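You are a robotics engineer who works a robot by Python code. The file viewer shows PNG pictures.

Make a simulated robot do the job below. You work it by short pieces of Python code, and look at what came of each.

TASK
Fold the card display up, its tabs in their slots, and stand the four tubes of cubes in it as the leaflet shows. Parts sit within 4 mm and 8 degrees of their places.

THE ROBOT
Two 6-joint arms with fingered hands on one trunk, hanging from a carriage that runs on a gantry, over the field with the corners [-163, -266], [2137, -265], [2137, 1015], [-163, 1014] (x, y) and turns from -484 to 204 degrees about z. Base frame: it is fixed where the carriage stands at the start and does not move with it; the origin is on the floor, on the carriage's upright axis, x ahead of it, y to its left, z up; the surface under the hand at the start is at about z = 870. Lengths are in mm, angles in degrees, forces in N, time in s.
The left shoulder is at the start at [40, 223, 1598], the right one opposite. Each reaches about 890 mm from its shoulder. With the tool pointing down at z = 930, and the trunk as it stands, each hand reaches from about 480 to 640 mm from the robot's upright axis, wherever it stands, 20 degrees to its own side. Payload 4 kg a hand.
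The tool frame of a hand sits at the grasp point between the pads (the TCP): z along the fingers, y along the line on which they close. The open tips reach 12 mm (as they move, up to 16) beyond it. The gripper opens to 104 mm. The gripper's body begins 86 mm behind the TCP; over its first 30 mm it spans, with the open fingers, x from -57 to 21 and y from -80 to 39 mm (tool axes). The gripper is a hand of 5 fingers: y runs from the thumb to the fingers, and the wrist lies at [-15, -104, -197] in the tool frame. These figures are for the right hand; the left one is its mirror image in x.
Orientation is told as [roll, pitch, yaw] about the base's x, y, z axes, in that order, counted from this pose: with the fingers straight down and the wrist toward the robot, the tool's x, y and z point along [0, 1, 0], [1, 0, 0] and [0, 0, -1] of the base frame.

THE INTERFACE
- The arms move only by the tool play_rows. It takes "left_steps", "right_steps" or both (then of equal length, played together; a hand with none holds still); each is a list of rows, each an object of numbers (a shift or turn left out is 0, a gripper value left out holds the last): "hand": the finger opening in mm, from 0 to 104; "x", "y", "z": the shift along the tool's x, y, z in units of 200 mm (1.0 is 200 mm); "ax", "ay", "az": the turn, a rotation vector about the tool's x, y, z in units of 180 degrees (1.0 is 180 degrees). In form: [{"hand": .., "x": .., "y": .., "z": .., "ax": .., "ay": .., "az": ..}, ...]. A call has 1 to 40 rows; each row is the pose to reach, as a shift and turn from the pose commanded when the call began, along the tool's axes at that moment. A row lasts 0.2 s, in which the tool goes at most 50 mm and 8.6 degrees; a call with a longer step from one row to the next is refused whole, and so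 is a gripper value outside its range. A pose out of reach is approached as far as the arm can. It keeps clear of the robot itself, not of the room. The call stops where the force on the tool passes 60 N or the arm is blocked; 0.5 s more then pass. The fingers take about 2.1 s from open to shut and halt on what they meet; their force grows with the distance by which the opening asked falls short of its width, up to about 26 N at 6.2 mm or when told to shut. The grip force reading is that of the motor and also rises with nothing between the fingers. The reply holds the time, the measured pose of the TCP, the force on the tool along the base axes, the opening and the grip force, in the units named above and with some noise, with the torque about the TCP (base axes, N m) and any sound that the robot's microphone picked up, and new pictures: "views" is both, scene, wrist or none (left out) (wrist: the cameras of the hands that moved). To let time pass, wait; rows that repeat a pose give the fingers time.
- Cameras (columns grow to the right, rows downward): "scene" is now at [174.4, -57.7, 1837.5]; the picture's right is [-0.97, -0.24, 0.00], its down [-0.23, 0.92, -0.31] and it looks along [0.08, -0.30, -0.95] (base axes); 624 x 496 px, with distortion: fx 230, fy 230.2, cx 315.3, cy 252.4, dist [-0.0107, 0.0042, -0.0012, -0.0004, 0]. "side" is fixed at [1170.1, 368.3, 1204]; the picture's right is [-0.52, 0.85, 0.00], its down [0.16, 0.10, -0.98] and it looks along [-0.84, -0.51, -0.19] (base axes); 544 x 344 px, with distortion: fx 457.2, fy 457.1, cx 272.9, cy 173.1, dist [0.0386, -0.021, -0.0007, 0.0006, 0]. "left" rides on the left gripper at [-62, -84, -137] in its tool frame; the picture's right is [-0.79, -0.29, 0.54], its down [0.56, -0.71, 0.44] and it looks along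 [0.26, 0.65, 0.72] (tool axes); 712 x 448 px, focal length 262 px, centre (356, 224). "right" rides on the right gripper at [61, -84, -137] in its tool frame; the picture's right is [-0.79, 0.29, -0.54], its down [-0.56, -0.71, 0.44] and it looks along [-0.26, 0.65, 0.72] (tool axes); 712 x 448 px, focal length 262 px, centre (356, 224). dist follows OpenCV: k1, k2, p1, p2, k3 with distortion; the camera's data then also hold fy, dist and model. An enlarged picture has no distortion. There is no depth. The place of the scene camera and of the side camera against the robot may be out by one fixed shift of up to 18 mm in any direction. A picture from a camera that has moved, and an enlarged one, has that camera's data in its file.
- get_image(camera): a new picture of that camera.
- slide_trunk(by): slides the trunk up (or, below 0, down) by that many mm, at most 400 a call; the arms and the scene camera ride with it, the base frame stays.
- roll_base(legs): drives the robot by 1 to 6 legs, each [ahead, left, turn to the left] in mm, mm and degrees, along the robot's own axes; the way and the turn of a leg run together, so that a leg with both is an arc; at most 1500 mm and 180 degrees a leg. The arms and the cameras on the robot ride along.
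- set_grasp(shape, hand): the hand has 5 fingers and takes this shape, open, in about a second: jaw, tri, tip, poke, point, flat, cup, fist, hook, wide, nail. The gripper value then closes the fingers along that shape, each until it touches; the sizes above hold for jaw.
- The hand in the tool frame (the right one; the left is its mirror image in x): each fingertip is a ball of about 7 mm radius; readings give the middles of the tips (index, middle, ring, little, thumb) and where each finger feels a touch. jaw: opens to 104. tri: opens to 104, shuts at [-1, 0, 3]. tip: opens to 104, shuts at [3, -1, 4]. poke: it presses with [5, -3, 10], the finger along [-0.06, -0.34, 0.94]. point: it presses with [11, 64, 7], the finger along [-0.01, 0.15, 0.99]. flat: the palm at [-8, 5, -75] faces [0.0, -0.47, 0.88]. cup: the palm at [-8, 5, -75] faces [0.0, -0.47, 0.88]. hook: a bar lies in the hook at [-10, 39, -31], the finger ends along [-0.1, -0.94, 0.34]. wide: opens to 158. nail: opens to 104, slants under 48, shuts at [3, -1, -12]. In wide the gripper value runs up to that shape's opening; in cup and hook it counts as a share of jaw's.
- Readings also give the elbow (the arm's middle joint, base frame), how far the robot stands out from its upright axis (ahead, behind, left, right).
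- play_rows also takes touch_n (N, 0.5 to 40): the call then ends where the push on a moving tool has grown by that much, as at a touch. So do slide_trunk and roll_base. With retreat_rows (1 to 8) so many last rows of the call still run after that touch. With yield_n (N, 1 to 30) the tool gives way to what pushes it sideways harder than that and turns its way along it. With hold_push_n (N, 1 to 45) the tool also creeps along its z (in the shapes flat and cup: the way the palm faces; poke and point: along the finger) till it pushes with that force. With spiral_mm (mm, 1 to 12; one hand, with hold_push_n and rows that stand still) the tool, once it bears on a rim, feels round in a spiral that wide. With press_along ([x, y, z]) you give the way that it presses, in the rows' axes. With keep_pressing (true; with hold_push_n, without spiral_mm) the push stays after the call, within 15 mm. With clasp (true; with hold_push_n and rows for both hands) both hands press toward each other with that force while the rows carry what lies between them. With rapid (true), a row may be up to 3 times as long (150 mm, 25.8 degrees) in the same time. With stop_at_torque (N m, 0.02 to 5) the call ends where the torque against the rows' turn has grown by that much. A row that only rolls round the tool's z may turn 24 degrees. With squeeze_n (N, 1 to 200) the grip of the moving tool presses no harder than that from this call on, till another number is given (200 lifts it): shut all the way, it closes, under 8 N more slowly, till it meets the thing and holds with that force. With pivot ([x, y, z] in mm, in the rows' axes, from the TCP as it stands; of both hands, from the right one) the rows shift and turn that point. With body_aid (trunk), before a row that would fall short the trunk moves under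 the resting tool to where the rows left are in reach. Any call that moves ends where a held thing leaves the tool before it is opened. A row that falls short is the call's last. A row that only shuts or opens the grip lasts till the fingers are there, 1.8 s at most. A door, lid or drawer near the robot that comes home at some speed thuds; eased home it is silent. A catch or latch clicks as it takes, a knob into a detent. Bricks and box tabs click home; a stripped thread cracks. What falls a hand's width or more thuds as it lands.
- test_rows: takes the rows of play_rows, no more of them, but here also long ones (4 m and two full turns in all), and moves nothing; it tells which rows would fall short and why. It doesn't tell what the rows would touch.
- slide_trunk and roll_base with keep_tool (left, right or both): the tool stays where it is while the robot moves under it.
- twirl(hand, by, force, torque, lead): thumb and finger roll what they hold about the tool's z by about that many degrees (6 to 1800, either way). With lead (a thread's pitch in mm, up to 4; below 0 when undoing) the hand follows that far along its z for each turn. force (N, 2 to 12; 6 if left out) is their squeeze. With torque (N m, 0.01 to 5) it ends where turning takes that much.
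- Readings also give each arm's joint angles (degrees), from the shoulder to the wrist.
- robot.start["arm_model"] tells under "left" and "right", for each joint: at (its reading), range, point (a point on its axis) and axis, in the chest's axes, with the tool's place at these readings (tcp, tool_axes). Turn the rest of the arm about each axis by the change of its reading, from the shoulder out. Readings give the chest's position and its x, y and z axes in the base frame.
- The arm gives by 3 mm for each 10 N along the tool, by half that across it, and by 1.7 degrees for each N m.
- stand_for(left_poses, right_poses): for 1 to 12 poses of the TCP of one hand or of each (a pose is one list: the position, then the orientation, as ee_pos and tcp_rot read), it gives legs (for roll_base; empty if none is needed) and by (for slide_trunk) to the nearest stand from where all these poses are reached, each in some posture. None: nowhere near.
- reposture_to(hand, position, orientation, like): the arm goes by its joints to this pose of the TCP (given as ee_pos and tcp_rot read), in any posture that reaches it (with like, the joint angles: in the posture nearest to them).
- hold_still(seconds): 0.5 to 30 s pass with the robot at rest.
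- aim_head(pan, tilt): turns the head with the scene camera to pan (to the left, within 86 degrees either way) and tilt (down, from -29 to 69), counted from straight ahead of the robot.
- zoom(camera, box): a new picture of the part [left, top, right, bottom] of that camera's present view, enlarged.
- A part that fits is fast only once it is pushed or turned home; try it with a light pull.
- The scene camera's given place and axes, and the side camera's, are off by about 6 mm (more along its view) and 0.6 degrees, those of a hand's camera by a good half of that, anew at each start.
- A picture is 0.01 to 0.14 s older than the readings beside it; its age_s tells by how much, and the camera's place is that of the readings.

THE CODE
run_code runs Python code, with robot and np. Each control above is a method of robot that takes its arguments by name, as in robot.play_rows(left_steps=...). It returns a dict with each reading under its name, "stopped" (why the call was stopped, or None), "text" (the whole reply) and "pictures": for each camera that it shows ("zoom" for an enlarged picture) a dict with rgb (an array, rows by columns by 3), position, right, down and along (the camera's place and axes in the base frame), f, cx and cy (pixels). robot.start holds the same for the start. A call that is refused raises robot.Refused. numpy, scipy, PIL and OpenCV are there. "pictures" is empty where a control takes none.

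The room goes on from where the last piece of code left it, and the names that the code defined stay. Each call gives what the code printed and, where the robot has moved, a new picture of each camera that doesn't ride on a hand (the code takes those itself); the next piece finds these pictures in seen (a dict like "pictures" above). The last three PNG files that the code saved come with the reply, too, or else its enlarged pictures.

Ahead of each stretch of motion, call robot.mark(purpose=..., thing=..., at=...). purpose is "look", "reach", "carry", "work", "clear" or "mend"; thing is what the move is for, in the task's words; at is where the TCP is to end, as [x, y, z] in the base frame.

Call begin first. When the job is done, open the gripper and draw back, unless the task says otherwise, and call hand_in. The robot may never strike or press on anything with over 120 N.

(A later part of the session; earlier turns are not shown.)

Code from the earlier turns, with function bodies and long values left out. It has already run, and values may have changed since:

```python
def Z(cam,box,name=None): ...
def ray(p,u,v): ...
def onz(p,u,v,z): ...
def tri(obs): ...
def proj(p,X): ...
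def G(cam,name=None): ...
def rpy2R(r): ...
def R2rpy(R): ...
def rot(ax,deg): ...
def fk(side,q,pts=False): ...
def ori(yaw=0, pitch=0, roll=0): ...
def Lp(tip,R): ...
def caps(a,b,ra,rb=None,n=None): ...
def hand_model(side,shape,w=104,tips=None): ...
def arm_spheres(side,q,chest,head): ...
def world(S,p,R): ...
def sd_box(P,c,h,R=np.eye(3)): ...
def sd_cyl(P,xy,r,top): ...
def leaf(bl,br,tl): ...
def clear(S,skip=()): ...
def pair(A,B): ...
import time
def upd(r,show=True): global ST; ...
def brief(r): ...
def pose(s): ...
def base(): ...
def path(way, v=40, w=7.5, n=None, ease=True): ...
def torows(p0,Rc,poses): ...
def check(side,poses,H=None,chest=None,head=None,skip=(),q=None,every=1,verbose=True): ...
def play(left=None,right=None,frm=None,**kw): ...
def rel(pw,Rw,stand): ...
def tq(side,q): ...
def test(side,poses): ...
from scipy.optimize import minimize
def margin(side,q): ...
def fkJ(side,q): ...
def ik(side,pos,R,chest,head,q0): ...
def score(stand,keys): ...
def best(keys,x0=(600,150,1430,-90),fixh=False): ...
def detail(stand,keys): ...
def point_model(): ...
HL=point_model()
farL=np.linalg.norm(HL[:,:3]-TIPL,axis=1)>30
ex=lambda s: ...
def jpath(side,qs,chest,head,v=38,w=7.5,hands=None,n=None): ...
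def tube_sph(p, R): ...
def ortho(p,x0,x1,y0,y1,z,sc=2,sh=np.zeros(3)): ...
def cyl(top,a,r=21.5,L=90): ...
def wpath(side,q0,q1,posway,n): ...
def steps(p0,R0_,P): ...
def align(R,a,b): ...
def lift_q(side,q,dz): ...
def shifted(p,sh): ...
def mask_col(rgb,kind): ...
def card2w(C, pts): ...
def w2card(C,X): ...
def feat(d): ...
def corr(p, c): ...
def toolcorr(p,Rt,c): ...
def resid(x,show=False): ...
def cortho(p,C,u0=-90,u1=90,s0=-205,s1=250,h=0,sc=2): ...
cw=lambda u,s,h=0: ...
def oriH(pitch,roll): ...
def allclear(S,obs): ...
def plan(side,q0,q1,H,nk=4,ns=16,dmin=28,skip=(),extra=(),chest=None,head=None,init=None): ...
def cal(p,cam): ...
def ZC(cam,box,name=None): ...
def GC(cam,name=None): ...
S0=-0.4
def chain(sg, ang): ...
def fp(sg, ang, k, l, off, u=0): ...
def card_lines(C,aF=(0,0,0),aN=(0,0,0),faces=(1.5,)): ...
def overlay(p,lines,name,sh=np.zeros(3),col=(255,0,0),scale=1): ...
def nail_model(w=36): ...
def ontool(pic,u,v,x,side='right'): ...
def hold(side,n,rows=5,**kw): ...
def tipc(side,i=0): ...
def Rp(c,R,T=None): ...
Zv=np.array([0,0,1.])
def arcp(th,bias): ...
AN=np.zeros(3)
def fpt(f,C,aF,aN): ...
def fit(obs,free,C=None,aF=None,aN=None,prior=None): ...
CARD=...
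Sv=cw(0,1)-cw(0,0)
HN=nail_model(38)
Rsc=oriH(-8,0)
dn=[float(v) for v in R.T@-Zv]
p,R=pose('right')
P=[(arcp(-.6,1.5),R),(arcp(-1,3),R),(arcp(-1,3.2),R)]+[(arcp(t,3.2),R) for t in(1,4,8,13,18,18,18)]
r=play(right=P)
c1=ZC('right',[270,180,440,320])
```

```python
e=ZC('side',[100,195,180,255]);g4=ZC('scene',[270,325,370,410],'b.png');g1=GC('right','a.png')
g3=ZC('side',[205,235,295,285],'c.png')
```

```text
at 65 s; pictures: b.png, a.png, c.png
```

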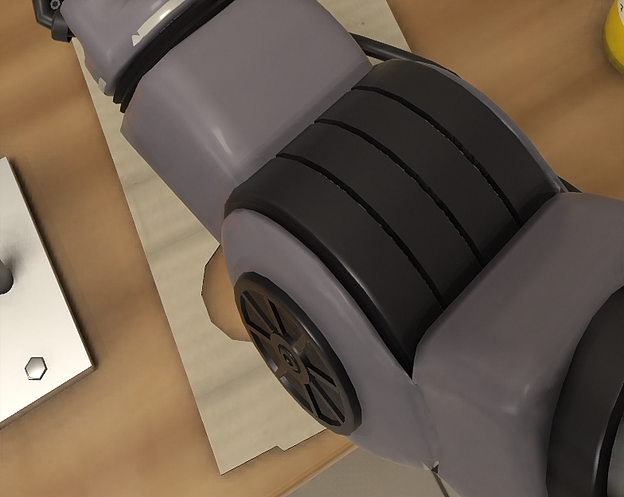

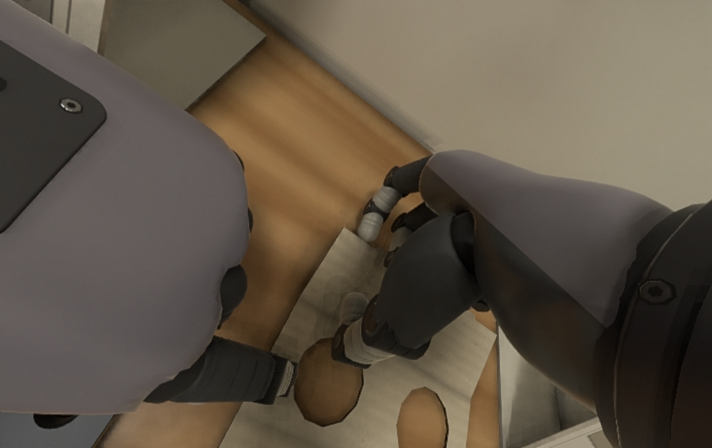

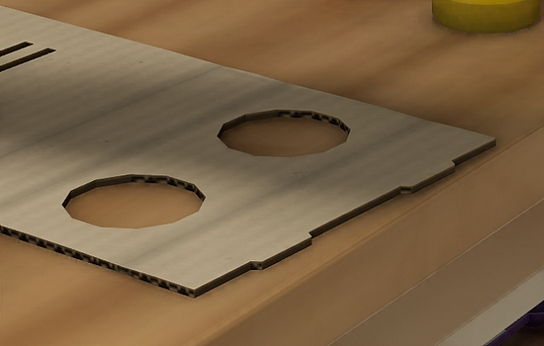

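```python
CARD,AF,_=fit([(g4,('N',2,30.5,78),221,474),(g3,('N',2,30.5,78),195,290),(g3,('N',2,30.5,-78),496,138),(g3,('N',1,31,38),133,201),(e,('F',2,53.5,-78),349,100),(e,('F',2,0,-78),423,157),(c1,('F',2,53.5,78),321,152),(g1,('F',1,31,38),329,381)],[0,1,2,5],aF=[0,0,16])
Sv=cw(0,1)-cw(0,0);Uv=cw(1,0)-cw(0,0)
TI=np.array([8.2,26.5,-11.5])
p,R=pose('right');tc=w2card(CARD,p+R@TI);print(tc)
H3=np.array([185+S0,-1.5])
def rad(th): t=np.radians(th);return np.array([np.cos(t),np.sin(t)])
off=tc[1:]-(H3+53.5*rad(AF[2]));print('ball offset from edge',off)
def arc3(th,roll,pitch=-8,u=None,dr=0):
    c=H3+(53.5+dr)*rad(th)+off;Rt=oriH(pitch,roll);return (cw(tc[0] if u is None else u,*c)-Rt@TI,Rt)
SL=world(HL,*pose('left'))
P=[arc3(t,np.interp(t,[20,60,90,120],[0,10,18,24])) for t in np.arange(20,121,10)]
for i in (4,7,10):
    A,_=check('right',P[:i+1],HN)
print([round(pair(a,SL)) for a in A])
```

```text
C [440.54, -274.89, -5.52] F [ 0.   0.  19.5] N [0. 0. 0.] res [ 0.4  1.8 -0.1 -0.   0.2  0.1  0.1  0.1 -0.8  0.  -0.1  0.3  0.5 -0.6  1.6 -0.7]
[ 63.  238.6  21.3]
ball offset from edge [3.6 4.9]
right n 5 ikerr 0.1 margin (np.float64(3.7), 'J1', 4) clear (14, 'table', 0) q end [ 42. -16.  65. -11. -77.  17.]
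right n 8 ikerr 0.1 margin (np.float64(1.9), 'J1', 7) clear (14, 'table', 0) q end [ 36. -15.  77.  -4. -82.  18.]
right n 11 ikerr 0.1 margin (np.float64(0.1), 'J1', 10) clear (14, 'table', 0) q end [ 30. -15.  86.   1. -83.  20.]
[30, 29, 26, 22, 18, 14, 11, 11, 14, 16, 9]
at 65 s; pictures: none, as the robot has not moved
```

```python
ths=[24,30,37,44,51,57,62,62,62]
P=[arc3(t,np.interp(t,[20,62],[0,9]),dr=np.interp(t,[20,35],[0,-.7])) for t in ths]
p,R=pose('right');pa=-(Sv*np.cos(np.radians(42))+Zv*np.sin(np.radians(42)))
robot.mark(purpose='work',thing='card display',at=P[-1][0].tolist())
r=play(right=P,hold_push_n=8,press_along=[float(v) for v in R.T@pa]);print(tipc('right'),r['right_fingertips'][0],r['right_ee_pos']-P[-1][0])
c1=ZC('right',[270,180,440,320]);overlay(c1,card_lines(CARD,(0,0,62)),'a.png');e=ZC('side',[100,185,180,255]);overlay(e,card_lines(CARD,(0,0,62)),'b.png')
```

```text
t 67.8 stopped: None
  L [556.0, -425.6, 862.5] [-1.8, -13.0, -170.4] F [0.3, 4.8, 15.4] M [-0.04, 1.01, -0.28] w 96.2 ff 0.0
  R [477.9, -465.0, 917.5] [8.9, 7.9, -95.3] F [-1.4, -4.0, 3.9] M [-0.08, -0.02, -0.04] w 38.2 ff 0.1
  | left_mean force: [1.39, 5.03, 15.98]
  | left_touch: [[-12.3, 61.9, 3.1], -, -, -, -]
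  | right_mean force: [-1.85, -3.94, 4.15]
  | right_touch: [[3.8, 24.5, -4.0], -, -, -, -]
  | right joints allow a turn about the tool's z of: [60.0, -70.0]
[ 61.5 213.4  52.6] [7.7, 26.4, -10.8] [-1.2 -0.5  3.3]
at 68 s; pictures: scene, side, a.png, b.png
```

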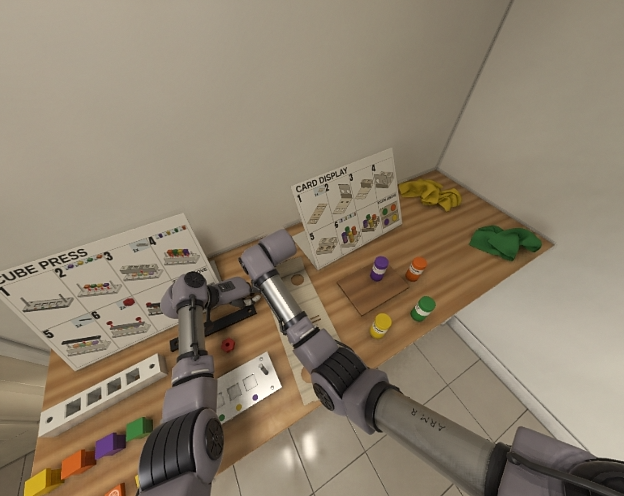

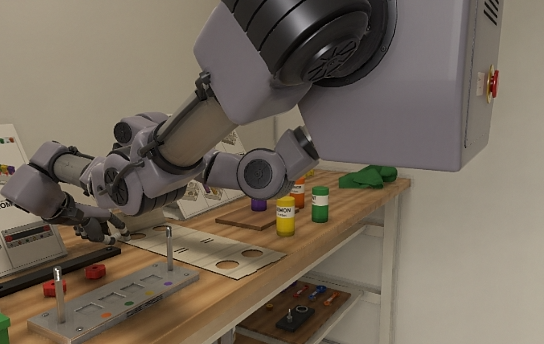

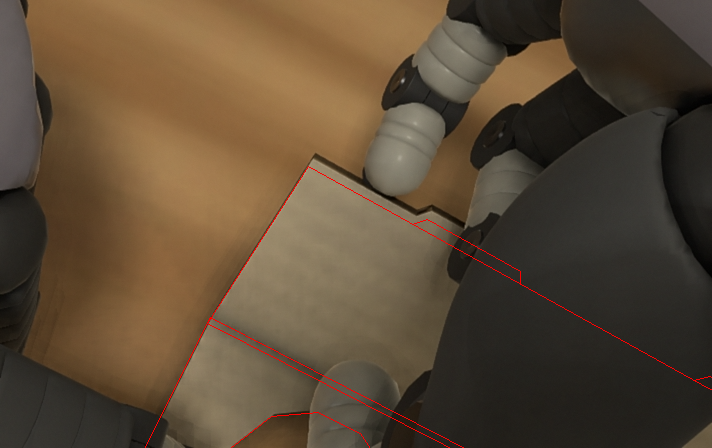

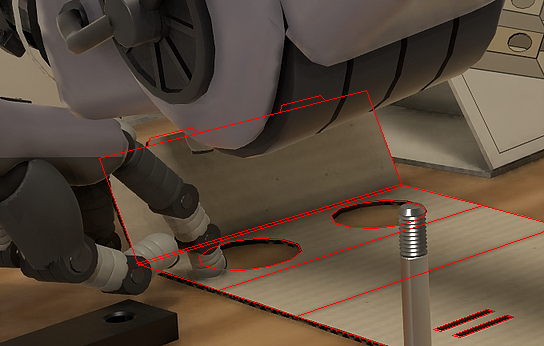

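```python
def card_pts(C,aF,aN,which=('F',),ks=(0,1,2),step=6):
    out=[]
    for w in which:
        sg=1 if w=='F' else -1;Ls=[55,62,56.5] if sg>0 else [32,62,33.5]
        for k in ks:
            for l in np.linspace(0,Ls[k],int(Ls[k]/step)+2):
                q=fp(sg,aF if sg>0 else aN,k,l,0)
                for u in np.linspace(-78,78,27):
                    if k==1 and np.hypot(abs(u)-38,l-31)<22: continue
                    out.append([u,q[1],q[2]])
    return np.c_[card2w(C,np.array(out)),np.full(len(out),1.5)]
print([(t,round(pair(card_pts(CARD,(0,0,t),AN,ks=(2,)),SL))) for t in (60,80,100,115,125,135)])
_,AF,_=fit([(c1,('F',2,53.5,78),315,157),(e,('F',2,53.5,-78),367,92)],[5],aF=[0,0,60])
ZC('left',[120,20,400,220],'a.png');
```

```text
[(60, 33), (80, 33), (100, 23), (115, 8), (125, 0), (135, -7)]
C [440.54, -274.89, -5.52] F [ 0.  0. 60.] N [0. 0. 0.] res [-1.1  1.1 -1.5 -0.4]
at 68 s; pictures: a.png
```

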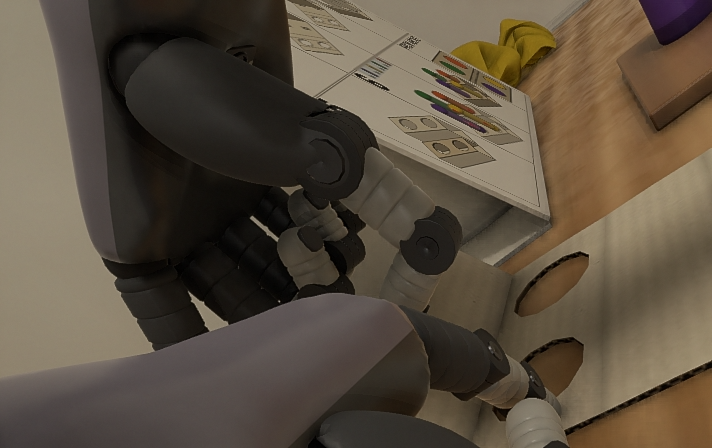

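```python
p,R=pose('right');tc=w2card(CARD,p+R@TI);off=tc[1:]-(H3+53.5*rad(60));print(tc,off)
def arc3(th,roll,yaw,dr=0,do=(0,0)):
    c=H3+(53.5+dr)*rad(th)+off+do;Rt=ori(CARD[2]+yaw,-8,roll);return (cw(tc[0],*c)-Rt@TI,Rt)
ths=[64,71,79,87,95,103,110,116,116,116]
P=[arc3(t,np.interp(t,[60,116],[9,12]),np.interp(t,[60,116],[0,17]),dr=np.interp(t,[60,116],[0,-1.5])) for t in ths]
A,_=check('right',P,HN);print([round(pair(a,SL)) for a in A]);t=test('right',P);print(t[:200])
if t.startswith('every'):
    pa=-(Sv*np.cos(np.radians(88))+Zv*np.sin(np.radians(88)))
    robot.mark(purpose='work',thing='card display',at=P[-1][0].tolist())
    r=play(right=P,hold_push_n=4,press_along=[float(v) for v in R.T@pa]);print(tipc('right'),r['right_fingertips'][0],r['right_ee_pos']-P[-1][0])
    c1=ZC('right',[270,180,440,320]);overlay(c1,card_lines(CARD,(0,0,114)),'a.png');e=ZC('side',[100,185,180,255]);overlay(e,card_lines(CARD,(0,0,114)),'b.png')
```

```text
[ 61.9 213.6  53.4] [2.2 8.5]
right n 10 ikerr 0.2 margin (np.float64(2.7), 'J1', 5) clear (46, 'table', 7) q end [ 36. -14.  79.   1. -88.  -0.]
[18, 18, 19, 21, 23, 22, 17, 13, 13, 13]
every row is in reach
right fingertips at the last pose, as now bent (base frame): [[489.0, -441.0, 922.0], [459.0, -420.0, 957.0], [441.0, -422.0, 963.0], [424.0, -423.0, 966.0], [471.0, -390.0, 930.
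t 70.1 stopped: None
  L [556.2, -425.4, 862.7] [-1.9, -13.0, -170.3] F [0.5, 3.3, 15.1] M [-0.02, 0.94, -0.18] w 0.0 ff 0.0
  R [478.5, -412.0, 901.5] [12.1, 8.3, -78.4] F [0.3, 0.3, 1.3] M [0.0, 0.0, 0.02] w 37.1 ff 0.0
  | left_mean force: [0.75, 3.46, 16.24]
  | left_touch: [[-10.3, 62.1, 4.0], -, -, -, -]
  | right_mean force: [0.36, 0.24, 0.01]
  | right joints allow a turn about the tool's z of: [10.0, -70.0]
[ 64.5 157.1  38.6] [8.6, 25.4, -12.4] [  3.2   5.8 -16.1]
at 70 s; pictures: scene, side, a.png, b.png
```

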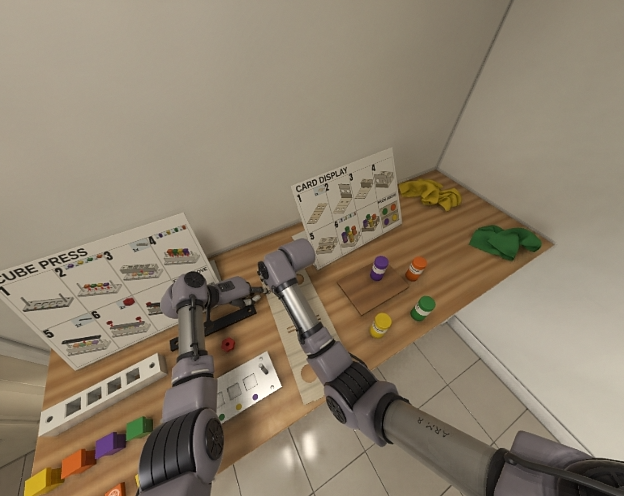

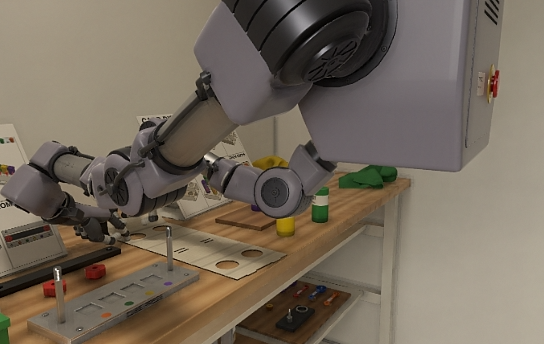

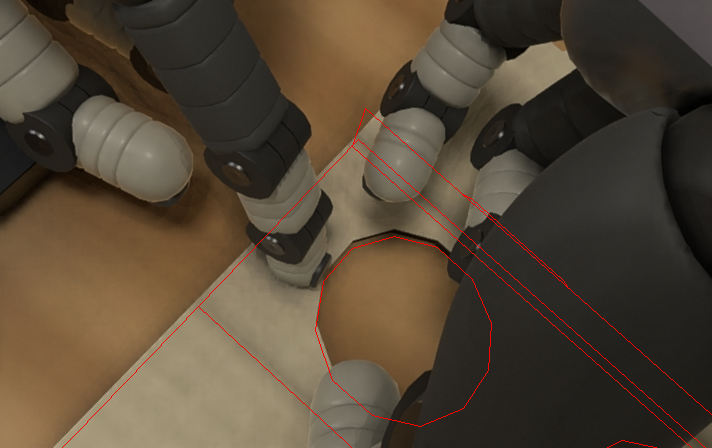

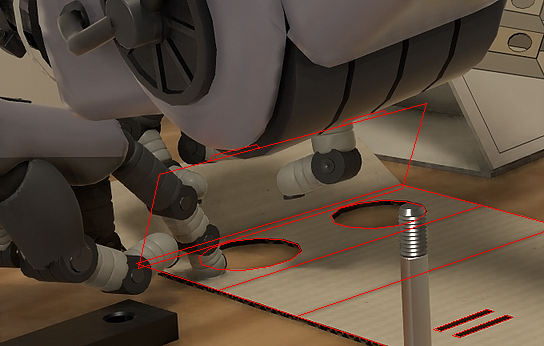

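```python
g1=GC('right');e=ZC('side',[110,195,180,245]);g5=ZC('scene',[250,235,330,300]);g2=ZC('left',[120,20,400,220])
LL=card_lines(CARD,(0,0,30))+card_lines(CARD,(0,0,50))
overlay(g1,LL,'a.png');overlay(e,LL,'b.png');overlay(g5,LL,'c.png')
```

```text
at 70 s; pictures: a.png, b.png, c.png
```

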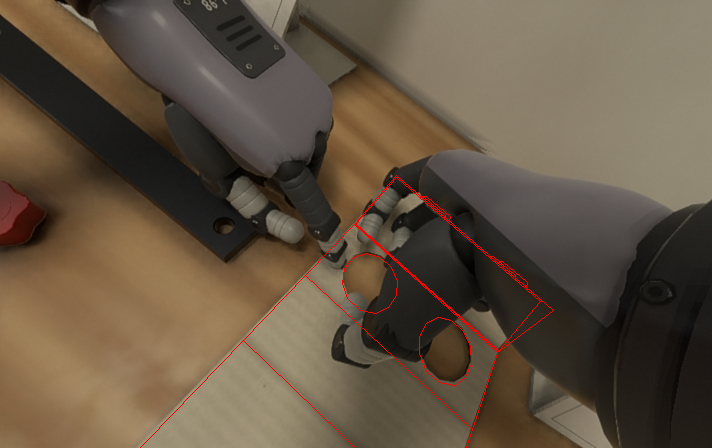

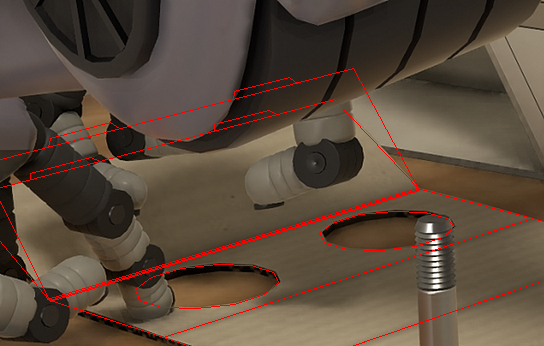

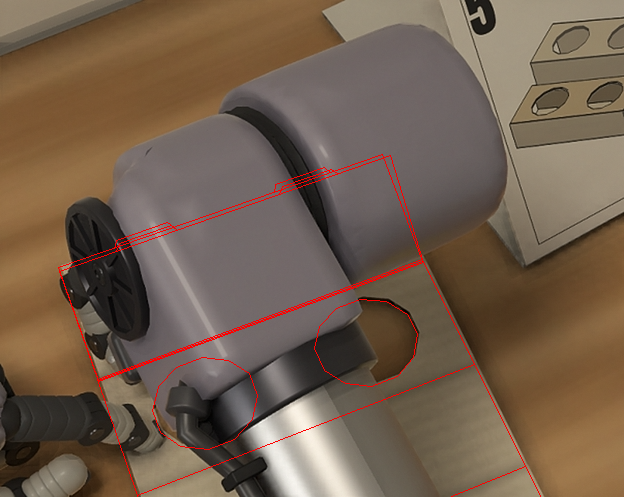

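```python
_,AF,_=fit([(e,('F',2,0,-78),('F',2,53.5,-78),364,133),(e,('F',2,0,-78),('F',2,53.5,-78),354,119)],[5],aF=[0,0,30])
JT=np.array([[11,58,3],[-10,59,4],[-31,59,0],[-55,55,-18],[0,-60,2.]])
def Jp(c,pitch,roll,yaw,f=0): R=ori(CARD[2]+yaw,0,0);R=rot(Uv,-pitch)@ori(CARD[2]+yaw,0,roll);return (cw(*c)-R@JT[f],R)
print(Jp((0,0,0),20,0,0)[1][:,2])
def bestz(keys,Zc,x0):
    o=[]
    for hd in (-80,-90,-100):
        f=lambda x:2*np.log(np.mean(np.exp(-np.minimum(score((x[0],x[1],Zc,hd),keys),25)/2)))
        s=minimize(f,x0,method='Nelder-Mead',options=dict(maxfev=45,initial_simplex=np.array(x0)+np.array([[0,0],[40,0],[0,40.]])))
        o.append((s.fun,s.x.round(),hd,score((s.x[0],s.x[1],Zc,hd),keys).round()))
    print('   ',min(o,key=lambda a:a[0])[1:])
qn0={'right':[30,0,0,80,10,-70,0],'left':[40,-10,0,60,40,-80,-65]};qnF={'right':qn0['right'],'left':[40,-10,0,50,-140,75,100]}
for nm,q_ in (('plain',qn0),('flip',qnF)):
  qn=q_
  for ly in (-80,-100):
    Rl=ori(ly,11,-2)
    for yw in (0,25):
        K={'right':[Jp((35,240,10),-15,0,0),Jp((35,130,130),0,0,yw),Jp((35,55,55),10,0,yw),Jp((35,80,45),0,0,yw)],'left':[(Lp(cw(66,-10,6),Rl),Rl)]}
        print(nm,ly,yw,clear(world(HL,*K['left'][0])[farL],skip=('table',)));bestz(K,1278,(580,260))
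qn=qn0
```

```text
C [440.54, -274.89, -5.52] F [ 0.  0. 30.] N [0. 0. 0.] res [ 0.5 -0.4]
[-0.  -0.3 -0.9]
plain -80 0 (10, 'plate')
    (array([604., 305.]), -80, array([-1., 10., -5.,  2., -7.]))
plain -80 25 (10, 'plate')
    (array([550., 297.]), -80, array([ 1., 13., -2.,  5., -4.]))
plain -100 0 (20, 'plate')
    (array([714., 268.]), -90, array([ 5., 13.,  2.,  6., -3.]))
plain -100 25 (20, 'plate')
    (array([580., 273.]), -80, array([21., 16.,  2.,  8.,  0.]))
flip -80 0 (10, 'plate')
    (array([636., 300.]), -80, array([12., 15.,  1.,  7.,  1.]))
flip -80 25 (10, 'plate')
    (array([586., 306.]), -80, array([ 6., 19.,  7., 12.,  6.]))
flip -100 0 (20, 'plate')
    (array([734., 250.]), -90, array([20., 15.,  6.,  9.,  4.]))
flip -100 25 (20, 'plate')
    (array([684., 261.]), -90, array([12., 17., 11., 14.,  8.]))
at 70 s; pictures: none, as the robot has not moved
```

```python
qn=qn0
for ly,ls in ((-85,-10),(-100,-10),(-100,10)):
    Rl=ori(ly,13,-1)
    for yw,ui in ((0,-15),(15,-15)):
        K={'right':[Jp((ui,240,10),-15,0,0),Jp((ui,130,130),0,0,yw),Jp((ui,55,55),10,0,yw),Jp((ui,80,45),0,0,yw)],'left':[(Lp(cw(68,ls,6),Rl),Rl)]}
        print(ly,ls,yw,clear(world(HL,*K['left'][0])[farL],skip=('table',)));bestz(K,1278,(590,270))
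detail((600,265,1278,-85),K)
```

```text
-85 -10 0 (9, 'plate')
    (array([600., 316.]), -80, array([ 8., 18.,  5., 10., -1.]))
-85 -10 15 (9, 'plate')
    (array([554., 307.]), -80, array([ 5., 17.,  4.,  9.,  1.]))
-100 -10 0 (18, 'plate')
    (array([686., 273.]), -90, array([11., 16.,  7., 10., -0.]))
-100 -10 15 (18, 'plate')
    (array([569., 275.]), -80, array([24., 15.,  5., 10.,  2.]))
-100 10 0 (11, 'bar')
    (array([675., 267.]), -90, array([ 7., 14.,  4.,  8.,  2.]))
-100 10 15 (11, 'bar')
    (array([642., 268.]), -90, array([10., 16.,  6., 10.,  4.]))
   r [ 397. -456.  901.] e0 [ 55.  -1.  43.  -5. -76.  12.] m 22.0 wrist [ 387. -405. 1119.] elb [ 416.  -91. 1104.]
   r [ 393. -347. 1006.] e0 [ 33.  -0. 103.   2. -99.  -3.] m 15.0 wrist [ 361. -247. 1203.] elb [ 403.   -4. 1004.]
   r [ 400. -273.  922.] e0 [  8.  -6. 118.  -3. -80.  -8.] m 4.0 wrist [ 371. -140. 1099.] elb [422. 131. 943.]
   r [ 398. -298.  921.] e0 [ 18.  -2. 109.   0. -90.  -4.] m 9.0 wrist [ 365. -197. 1118.] elb [408.  74. 960.]
   l [ 566. -313.  865.] e0 [ 56. -20.  30.  39. -88. -90.] m 3.0 wrist [ 706. -356. 1033.] elb [ 735.  -50. 1122.]
at 70 s; pictures: none, as the robot has not moved
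```

```python
def Jp(c,pitch,roll=0,yaw=0,f=0):
    R=rot(Uv,-pitch)@ori(CARD[2]+yaw,0,roll);return (cw(*c)-R@JT[f],R)
print(Jp((0,0,0),-25)[1][:,2])
hov=Jp((15,256,52),-25)
p,R=pose('right')
P=path([(p,R),(p+[-12,-8,18],R),hov],v=30)
HJO=hand_model('right','jaw',104)
A,_=check('right',P,HN);CP=card_pts(CARD,AF,AN);print([round(pair(a,SL)) for a in A],[round(pair(a,CP)) for a in A])
A,_=check('right',[hov,Jp((15,256,9),-25),Jp((15,226,9),-25)],HJO);print([round(pair(a,CP)) for a in A])
t=test('right',P+[Jp((15,256,9),-25)]);print(t[:200])
```

```text
[ 0.   0.4 -0.9]
right n 6 ikerr 0.2 margin (np.float64(3.6), 'J1', 0) clear (42, 'table', 0) q end [ 64. -10.  33.  -7. -86.  15.]
[15, 39, 62, 73, 82, 86] [39, 51, 50, 46, 42, 41]
right n 3 ikerr 0.1 margin (np.float64(10.5), 'J2', 1) clear (4, 'table', 1) q end [ 54. -11.  46. -10. -89.  14.]
[25, 17, -7]
every row is in reach
right fingertips at the last pose, as now bent (base frame): [[430.0, -509.0, 907.0], [413.0, -496.0, 951.0], [397.0, -495.0, 961.0], [381.0, -494.0, 968.0], [427.0, -462.0, 930.
at 70 s; pictures: scene, side
```

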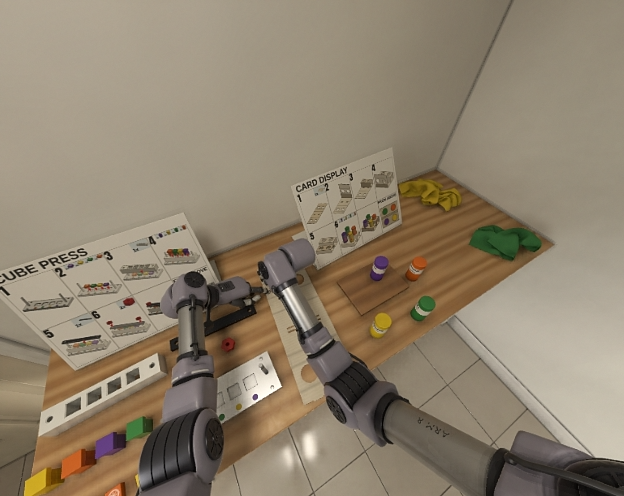

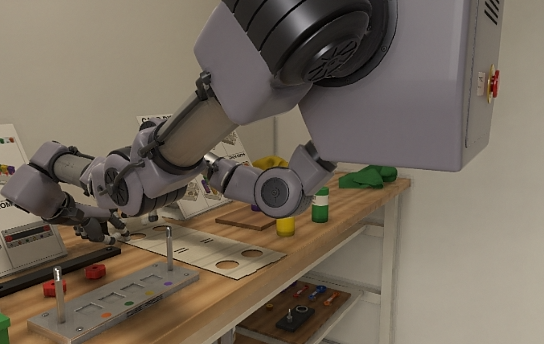

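```python
def ball3(th,d,o,u): 
    t=np.radians(th);c=H3+d*rad(th)+o*np.array([np.sin(t),-np.cos(t)]);return (u,c[0],c[1])
robot.mark(purpose='mend',thing='card display',at=Jp((15,240,10),-25)[0].tolist())
play(right=P,squeeze_n=200)
r=upd(robot.set_grasp(shape='jaw',hand='right'),False);print(r['right_fingertips'])
def A3(th): 
    k=[30,58,90,118];return Jp(ball3(th,np.interp(th,k,[48,44,39,35]),np.interp(th,k,[14.5,8.5,8.5,8.5]),np.interp(th,k,[15,15,12,10])),np.interp(th,k,[-25,-22,-12,-3]),0,np.interp(th,k,[0,0,6,18]))
P=path([pose('right'),Jp((15,253,22),-25),Jp((15,243,11),-25),A3(30)],v=18)+[A3(t) for t in(36,44,52,58,58,58,58)]
check('right',P+[A3(t) for t in (70,80,90,100,110,118)],HJO)
robot.mark(purpose='work',thing='card display',at=A3(118)[0].tolist())
r=play(right=P)
e=ZC('side',[100,185,180,255]);overlay(e,card_lines(CARD,(0,0,58)),'b.png');c1=ZC('right',[250,140,470,320]);overlay(c1,card_lines(CARD,(0,0,58)),'a.png')
```

```text
t 71.8 stopped: None
  L [556.3, -425.5, 862.8] [-1.9, -13.0, -170.3] F [0.4, 2.4, 16.6] M [0.0, 1.05, -0.17] w 0.0 ff 0.1
  R [424.5, -480.6, 950.1] [0.0, 25.5, -95.8] F [-0.6, 0.4, -0.4] M [0.0, 0.01, -0.01] w 37.1 ff 0.1
  | left_touch: [[-10.8, 62.5, 4.5], -, -, -, -]
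  | right joints allow a turn about the tool's z of: [20.0, -30.0]
[[10.4, 54.4, 4.1], [-9.5, 51.8, 4.3], [-30.6, 53.6, 2.2], [-51.5, 42.9, -13.3], [-0.3, -57.9, 1.6]]
right n 17 ikerr 0.1 margin (np.float64(2.7), 'J1', 16) clear (5, 'table', 2) q end [ 28. -11.  91.  -4. -86. -10.]
t 75.5 stopped: None
  L [555.9, -425.7, 862.4] [-1.8, -13.0, -170.3] F [0.4, 2.9, 15.3] M [-0.01, 0.98, -0.24] w 96.2 ff 0.0
  R [426.3, -437.5, 928.4] [-0.3, 21.7, -95.5] F [0.7, -3.1, 0.3] M [-0.07, 0.02, 0.01] w 97.8 ff 0.1
  | left_mean force: [0.02, 2.85, 15.06]
  | left_touch: [[-11.9, 63.4, 3.7], -, -, -, -]
  | right_mean force: [0.09, -1.73, -0.59]
  | right_touch: [[11.2, 49.6, -4.6], -, -, -, -]
  | right joints allow a turn about the tool's z of: [50.0, -60.0]
at 76 s; pictures: scene, side, b.png, a.png
```

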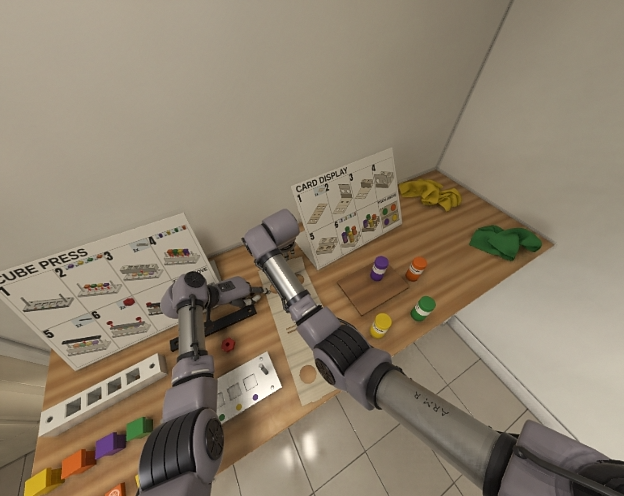

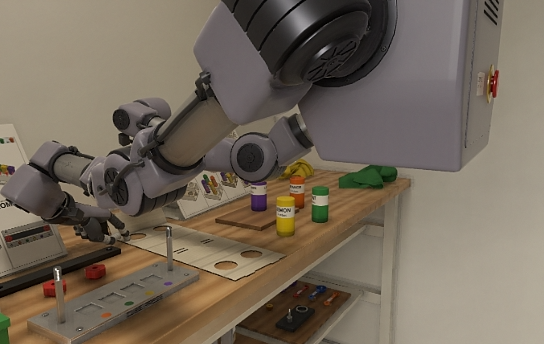

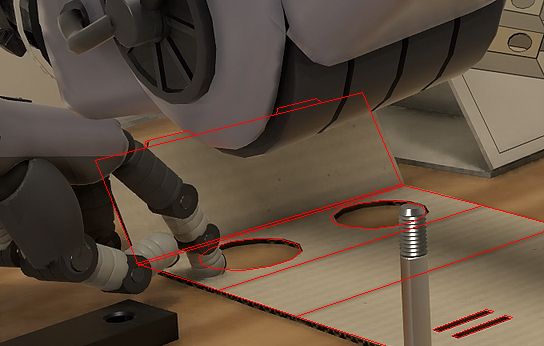

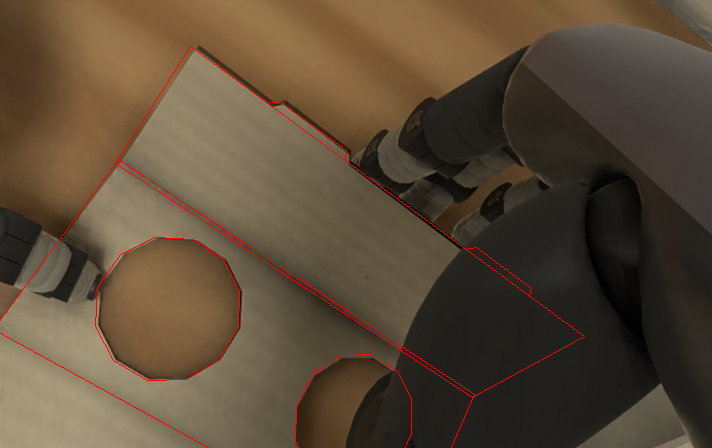

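```python
P=[A3(t) for t in(63,71,80,89,98,106,113,113,113,113)]
r=play(right=P,frm={'right':A3(58)});print(r['right_fingertips'])
e=ZC('side',[100,185,180,255]);overlay(e,card_lines(CARD,(0,0,115)),'b.png');c1=ZC('right',[250,140,470,320]);overlay(c1,card_lines(CARD,(0,0,115)),'a.png')
g2=ZC('left',[180,60,460,260]);overlay(g2,card_lines(CARD,(0,0,115)),'c.png')
```

```text
t 79.6 stopped: None
  L [556.1, -426.1, 862.1] [-1.8, -13.0, -170.3] F [0.5, 3.6, 16.2] M [0.0, 1.02, -0.15] w 0.0 ff 0.0
  R [412.1, -399.0, 915.2] [1.3, 4.0, -79.6] F [0.4, -1.9, 0.9] M [-0.06, -0.01, -0.02] w 97.2 ff 0.0
  | left_mean force: [0.03, 2.73, 15.17]
  | left_touch: [[-11.9, 62.3, 2.4], -, -, -, -]
  | right_mean force: [0.88, -2.1, 1.03]
  | right_touch: [[12.9, 45.4, -10.0], -, -, -, -]
  | right joints allow a turn about the tool's z of: [10.0, -100.0]
[[11.1, 57.2, 2.9], [-9.9, 58.7, 4.3], [-30.4, 59.4, -0.2], [-53.5, 53.9, -17.5], [0.4, -58.7, 1.4]]
at 81 s; pictures: scene, side, b.png, a.png, c.png
```

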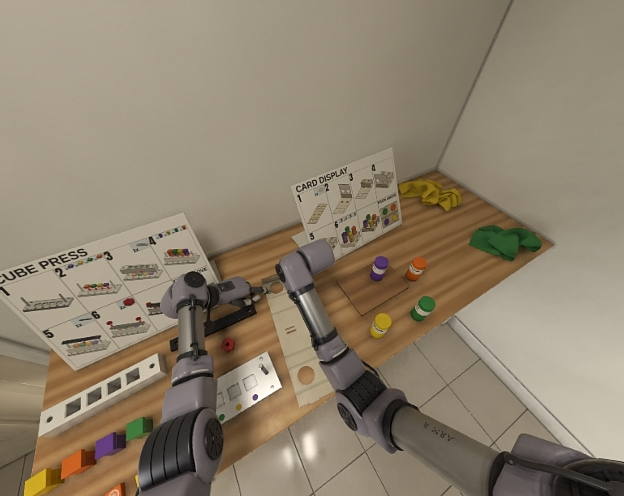

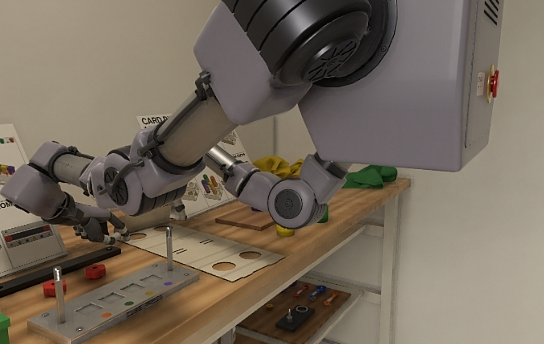

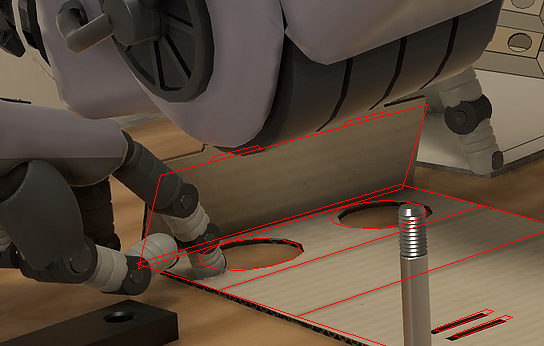

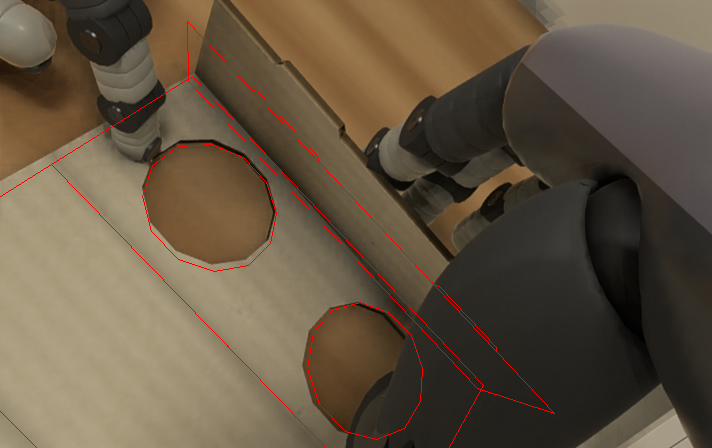

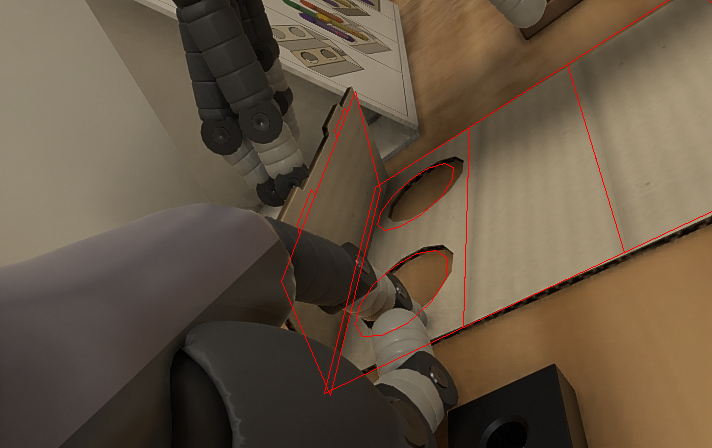

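```python
g3=ZC('side',[205,235,295,285],'a.png')
CARD,AF,_=fit([(c1,('F',1,31,38),209,202),(c1,('F',2,0,78),194,74),(e,('F',1,31,-38),384,215),(e,('F',1,31,38),253,254),(e,('F',2,53.5,-78),426,101),(e,('B',38,-6),478,325),(g2,('F',2,53.5,-78),352,92),(c1,('F',2,53.5,78),('F',2,53.5,-78),260,47),(c1,('F',2,53.5,78),('F',2,53.5,-78),400,213)],[0,1,2,5],aF=[0,0,105])
Sv=cw(0,1)-cw(0,0);Uv=cw(1,0)-cw(0,0)
overlay(g3,card_lines(CARD,AF),'a.png');overlay(c1,card_lines(CARD,AF),'b.png')
p,R=pose('right');print(w2card(CARD,p+R@np.array([12.9,45.4,-10])),tipc('right'))
```

```text
C [445.44, -274.07, -7.36] F [  0.    0.  107.1] N [0. 0. 0.] res [ 1.4  1.3 -0.5  3.  -0.9  0.1 -1.1 -0.  -0.8 -1.5 -1.6  2.1 -2.5 -1.2  2.6  1.1]
[  9.  168.1  49.3] [ 10.9 178.9  35.6]
at 83 s; pictures: a.png, b.png
```

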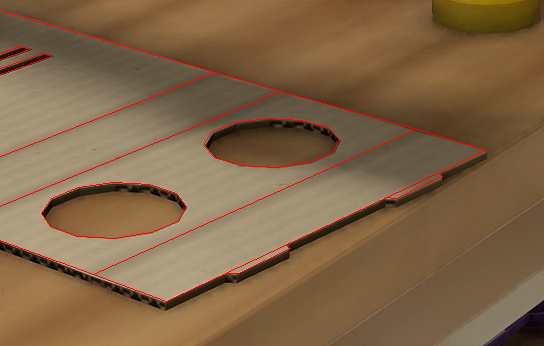

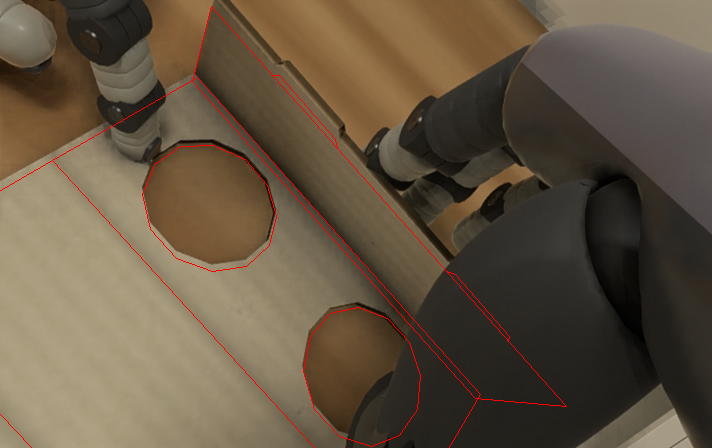

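```python
tg=Jp(ball3(66,40,12,8),-12,0,10)
P=path([pose('right'),tg],v=10)+[tg]*2
robot.mark(purpose='work',thing='card display',at=tg[0].tolist())
r=play(right=P)
e=ZC('side',[100,185,180,255]);overlay(e,card_lines(CARD,(0,0,75)),'b.png');c1=ZC('right',[250,140,470,320]);overlay(c1,card_lines(CARD,(0,0,75)),'a.png')
g2=ZC('left',[180,60,460,260]);overlay(g2,card_lines(CARD,(0,0,75)),'c.png')
```

```text
t 85.1 stopped: None
  L [555.8, -426.2, 862.4] [-1.7, -13.0, -170.2] F [-0.6, 2.6, 16.7] M [0.03, 1.01, -0.14] w 96.1 ff 0.0
  R [412.8, -429.6, 917.1] [1.9, 12.1, -87.0] F [-0.5, -0.1, -0.5] M [0.01, -0.02, -0.02] w 98.3 ff 0.1
  | left_mean force: [-0.35, 2.35, 16.66]
  | left_touch: [[-11.9, 62.3, 4.0], -, -, -, -]
  | right_mean force: [-0.34, -0.49, 0.16]
  | right joints allow a turn about the tool's z of: [80.0, -70.0]
at 85 s; pictures: scene, side, b.png, a.png, c.png
```

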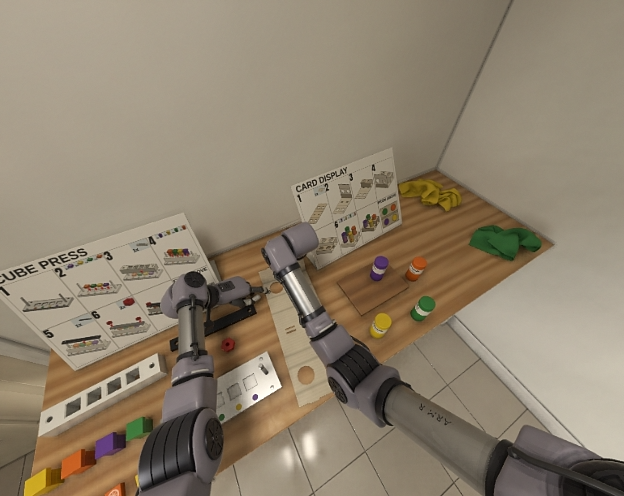

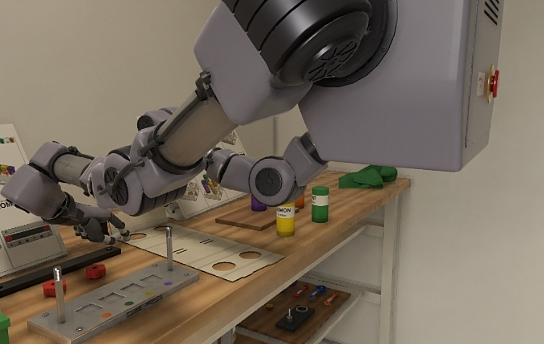

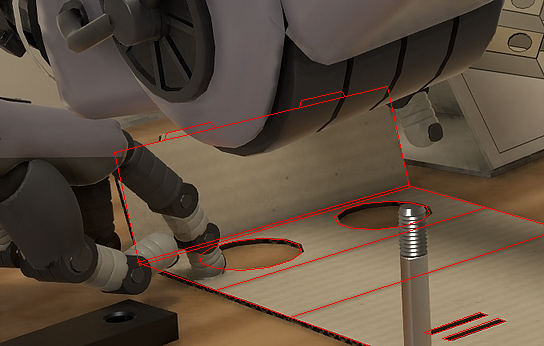

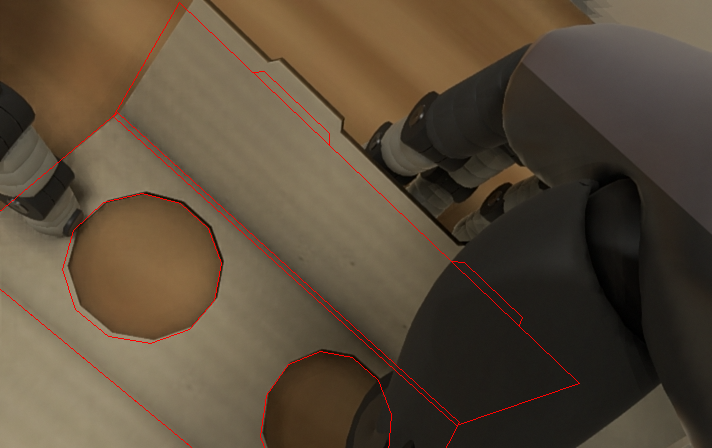

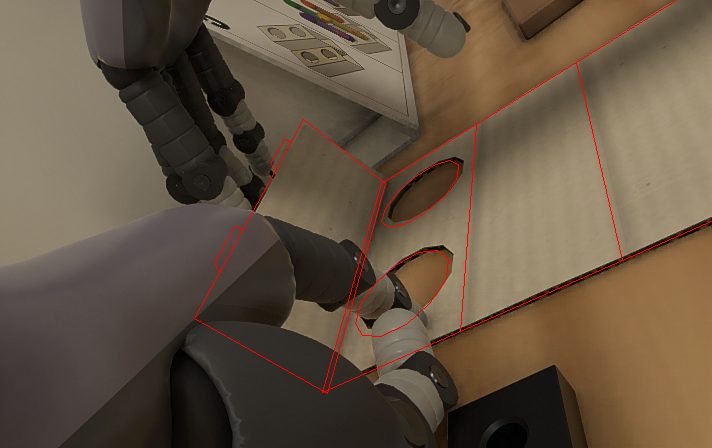

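```python
def Ls_(sg): return [55,62,56.5] if sg>0 else [32,62,33.5]
def seg_contact(sg,a,c,rb):
    P,D=chain(sg,a);best=None;acc=0
    for k,L in enumerate(Ls_(sg)):
        l=np.clip((c-P[k])@D[k][0],0,L);x=P[k]+l*D[k][0];dist=np.linalg.norm(c-x)
        if best is None or dist<best[0]: best=(dist,k,l,(x-c)/max(dist,1e-9))
    return rb+1.5-best[0],best[1],best[2],best[3]
def simulate(sg,r0,traj,mu=0.6,My=110,De=38,kc=4.,sub=4,extra=None,a0=None):
    # traj: list of (list of ball centres, pitch); quasi-static, elasto-plastic creases
    r=np.array(r0,float);a=np.array(r0 if a0 is None else a0,float);k=My/np.radians(De);out=[];nb=len(traj[0][0]);N=np.zeros(nb);slip=np.zeros(nb)
    cp=np.array(traj[0][0],float);pp=traj[0][1]
    for (c1_,p1),(c0_,p0) in zip(traj[1:],traj[:-1]):
      for j in range(1,sub+1):
        cs=np.array(c0_)+(np.array(c1_)-np.array(c0_))*j/sub;pit=p0+(p1-p0)*j/sub
        con=[seg_contact(sg,a,cp[i],7) for i in range(nb)];P0,D0=chain(sg,a)
        def rel(x,i):
            P,D=chain(sg,x);pen,kk,l,n=con[i];t=np.array([-n[1],n[0]])
            mv=(P[kk]+l*D[kk][0])-(P0[kk]+l*D0[kk][0]); dth=sg*np.radians((x-a)[:kk+1].sum())
            return ((cs[i]-cp[i])-mv)@t+7*np.radians(pit-pp)+1.5*dth
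        for it in range(2):
            def E(x):
                e=np.abs(np.radians(x-r));D_=np.radians(De);v=np.where(e<D_,.5*k*e*e,My*(e-D_/2)).sum()
                P,D=chain(sg,x);tip=P[3]+3*D[2][0]
                for q in (P[1],P[2]): v+=10*min(q[1]+1.5,0)**2
                v+=10*min(tip[1]-(0 if sg*tip[0]<100 else -1.5),0)**2
                if extra: v+=extra(P,D)
                for i in range(nb):
                    v+=.5*kc*max(seg_contact(sg,x,cs[i],7)[0],0)**2
                    s_=abs(rel(x,i)+slip[i]);lim=mu*N[i]/kc;v+=.5*kc*s_*s_ if s_<lim else mu*N[i]*(s_-lim/2)
                return v
            x=minimize(E,a,method='BFGS',options=dict(maxiter=40)).x
            N=np.array([kc*max(seg_contact(sg,x,cs[i],7)[0],0) for i in range(nb)])*.6+N*.4
        slip=np.array([np.clip(rel(x,i)+slip[i],-mu*N[i]/kc,mu*N[i]/kc) for i in range(nb)])
        a=x;r=np.clip(r,a-De,a+De);cp=cs;pp=pit
      out.append((a.copy(),r.copy(),N.copy(),slip*kc/np.maximum(N,1e-3),[seg_contact(sg,a,cs[i],7)[1:3] for i in range(nb)]))
    return out
def ballF(sg,a,k,d,o=8.0): q=fp(sg,a,k,d,-o);return q[1:]
def design(sg,keys,d0,step=8):
    # keys: (a1,a2,a3,pitch); ball rolls on the inner wall
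    K=np.array(keys,float);t=np.r_[0,np.cumsum(np.abs(np.diff(K[:,:3],axis=0)).max(1))];ts=np.linspace(0,t[-1],int(t[-1]/step)+2);out=[]
    for x in ts:
        v=np.array([np.interp(x,t,K[:,i]) for i in range(4)]);d=d0-8.5*np.radians(v[:3].sum()-K[0,:3].sum())+sg*7*np.radians(v[3]-K[0,3])
        out.append(([ballF(sg,v[:3],2,d)],v[3]))
    return out
keysC=[(0,0,68,-25),(8,18,88,-18),(3,38,106,-10),(0,80,106,0),(0,125,106,5),(0,92,129,5)]
TR=design(1,keysC,46)
for mu in (0.9,0.45,0.3):
    t0=time.time();o=simulate(1,(0,0,68),TR,mu=mu);print('mu',mu,round(time.time()-t0))
    for (c,pi),(a,r_,N,T,w) in list(zip(TR[1:],o))[::3]+[(TR[-1],o[-1])]: print('  ',c[0].round(),'a',a.round(),'set',r_.round(),'N',N.round(1),'T/N',T.round(2),w[0][0],round(w[0][1]))
```

```text
mu 0.9 6
   [195.  55.] a [ 4.  6. 75.] set [ 0.  0. 68.] N [0.5] T/N [0.4] 2 42
   [155.  72.] a [ 6. 28. 98.] set [ 0.  0. 68.] N [2.3] T/N [-0.1] 2 38
   [130.  70.] a [ -0.  53. 103.] set [ 0. 15. 68.] N [2.8] T/N [-0.3] 2 36
   [107.  66.] a [ -0.  73. 106.] set [ 0. 35. 68.] N [3.1] T/N [-0.3] 2 35
   [85. 56.] a [ -0.  94. 107.] set [ 0. 56. 69.] N [3.3] T/N [-0.3] 2 33
   [68. 39.] a [ -0. 116. 107.] set [ 0. 78. 69.] N [3.5] T/N [-0.3] 2 31
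   [80. 45.] a [ -0. 103. 117.] set [ 0. 80. 79.] N [3.5] T/N [-0.3] 2 31
   [95. 49.] a [ -0.  88. 127.] set [ 0. 80. 89.] N [3.4] T/N [-0.2] 2 32
mu 0.45 5
   [195.  55.] a [ 5.  6. 74.] set [ 0.  0. 68.] N [0.4] T/N [0.3] 2 41
   [155.  72.] a [ 6. 28. 98.] set [ 0.  0. 68.] N [2.3] T/N [-0.1] 2 37
   [130.  70.] a [ -0.  54. 102.] set [ 0. 16. 68.] N [2.8] T/N [-0.3] 2 35
   [107.  66.] a [ -0.  74. 105.] set [ 0. 36. 68.] N [3.2] T/N [-0.3] 2 33
   [85. 56.] a [ -0.  96. 106.] set [ 0. 58. 68.] N [3.5] T/N [-0.3] 2 31
   [68. 39.] a [ -0. 117. 106.] set [ 0. 79. 68.] N [3.7] T/N [-0.3] 2 29
   [80. 45.] a [ -0. 105. 117.] set [ 0. 82. 79.] N [3.7] T/N [-0.3] 2 29
   [95. 49.] a [ -0.  89. 127.] set [ 0. 82. 89.] N [3.6] T/N [-0.3] 2 30
mu 0.3 7
   [195.  55.] a [ 6.  6. 73.] set [ 0.  0. 68.] N [0.4] T/N [0.3] 2 40
   [155.  72.] a [ 7. 29. 97.] set [ 0.  0. 68.] N [2.4] T/N [-0.1] 2 35
   [130.  70.] a [ -0.  56. 101.] set [ 0. 18. 68.] N [2.9] T/N [-0.3] 2 33
   [107.  66.] a [ -0.  76. 104.] set [ 0. 38. 68.] N [3.3] T/N [-0.3] 2 31
   [85. 56.] a [ -0.  97. 105.] set [ 0. 59. 68.] N [3.6] T/N [-0.3] 2 29
   [68. 39.] a [ -0. 119. 105.] set [ 0. 81. 68.] N [3.9] T/N [-0.3] 2 27
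   [80. 45.] a [ -0. 105. 117.] set [ 0. 83. 79.] N [3.7] T/N [-0.3] 2 29
   [95. 49.] a [ -0.  89. 127.] set [ 0. 83. 89.] N [3.6] T/N [-0.2] 2 30
at 85 s; pictures: none, as the robot has not moved
```

```python
AF=np.array([0,0,69.])
JT[0]=[11,57.5,3]
def Rtraj(TR,u,yaws):
    return [Jp((u,c[0][0],c[0][1]),pi,0,yw) for (c,pi),yw in zip(TR,np.interp(np.linspace(0,1,len(TR)),[0,.3,.6,1],yaws))]
keysC=[(0,0,68,-22),(8,18,88,-18),(3,38,106,-10),(0,80,106,0),(0,126,106,4),(0,92,130,4)]
TR=design(1,keysC,45)
for ly,ls in ((-95,0),(-105,0)):
  Rl=ori(ly,13,-1)
  for u,yw in ((-15,22),(-30,18)):
    PT=Rtraj(TR,u,[8,14,yw,yw])
    K={'right':[PT[i] for i in (0,8,14,20,len(PT)-1)]+[Jp((u,80,45),0,0,yw)],'left':[(Lp(cw(66,ls,6),Rl),Rl)]}
    print(ly,ls,u,yw,clear(world(HL,*K['left'][0])[farL],skip=('table',)));bestz(K,1278,(570,270))
    print('   fixed heading',score((565,270,1278,-89.4),K).round(),score((590,270,1278,-89.4),K).round())
```

```text
-95 0 -15 22 (22, 'bar')
    (array([547., 285.]), -80, array([24., 13.,  8.,  8.,  9.,  9.,  5.]))
   fixed heading [16.  3. -2. -2. -1. -1.  6.] [18.  7.  3.  3.  4.  4.  3.]
-95 0 -30 18 (22, 'bar')
    (array([546., 286.]), -80, array([26., 14.,  8.,  9.,  9.,  9.,  5.]))
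   fixed heading [17.  5. -2. -1. -0. -1.  6.] [19.  9.  3.  3.  4.  4.  3.]
-105 0 -15 22 (14, 'bar')
    (array([630., 274.]), -90, array([15., 13., 10., 10., 10., 10.,  6.]))
   fixed heading [16.  3. -2. -2. -1. -1. 10.] [18.  7.  3.  3.  4.  4.  8.]
-105 0 -30 18 (14, 'bar')
    (array([630., 274.]), -90, array([16., 15., 10., 11., 11., 11.,  6.]))
   fixed heading [17.  5. -2. -1. -0. -1. 10.] [19.  9.  3.  3.  4.  4.  8.]
at 85 s; pictures: none, as the robot has not moved
```

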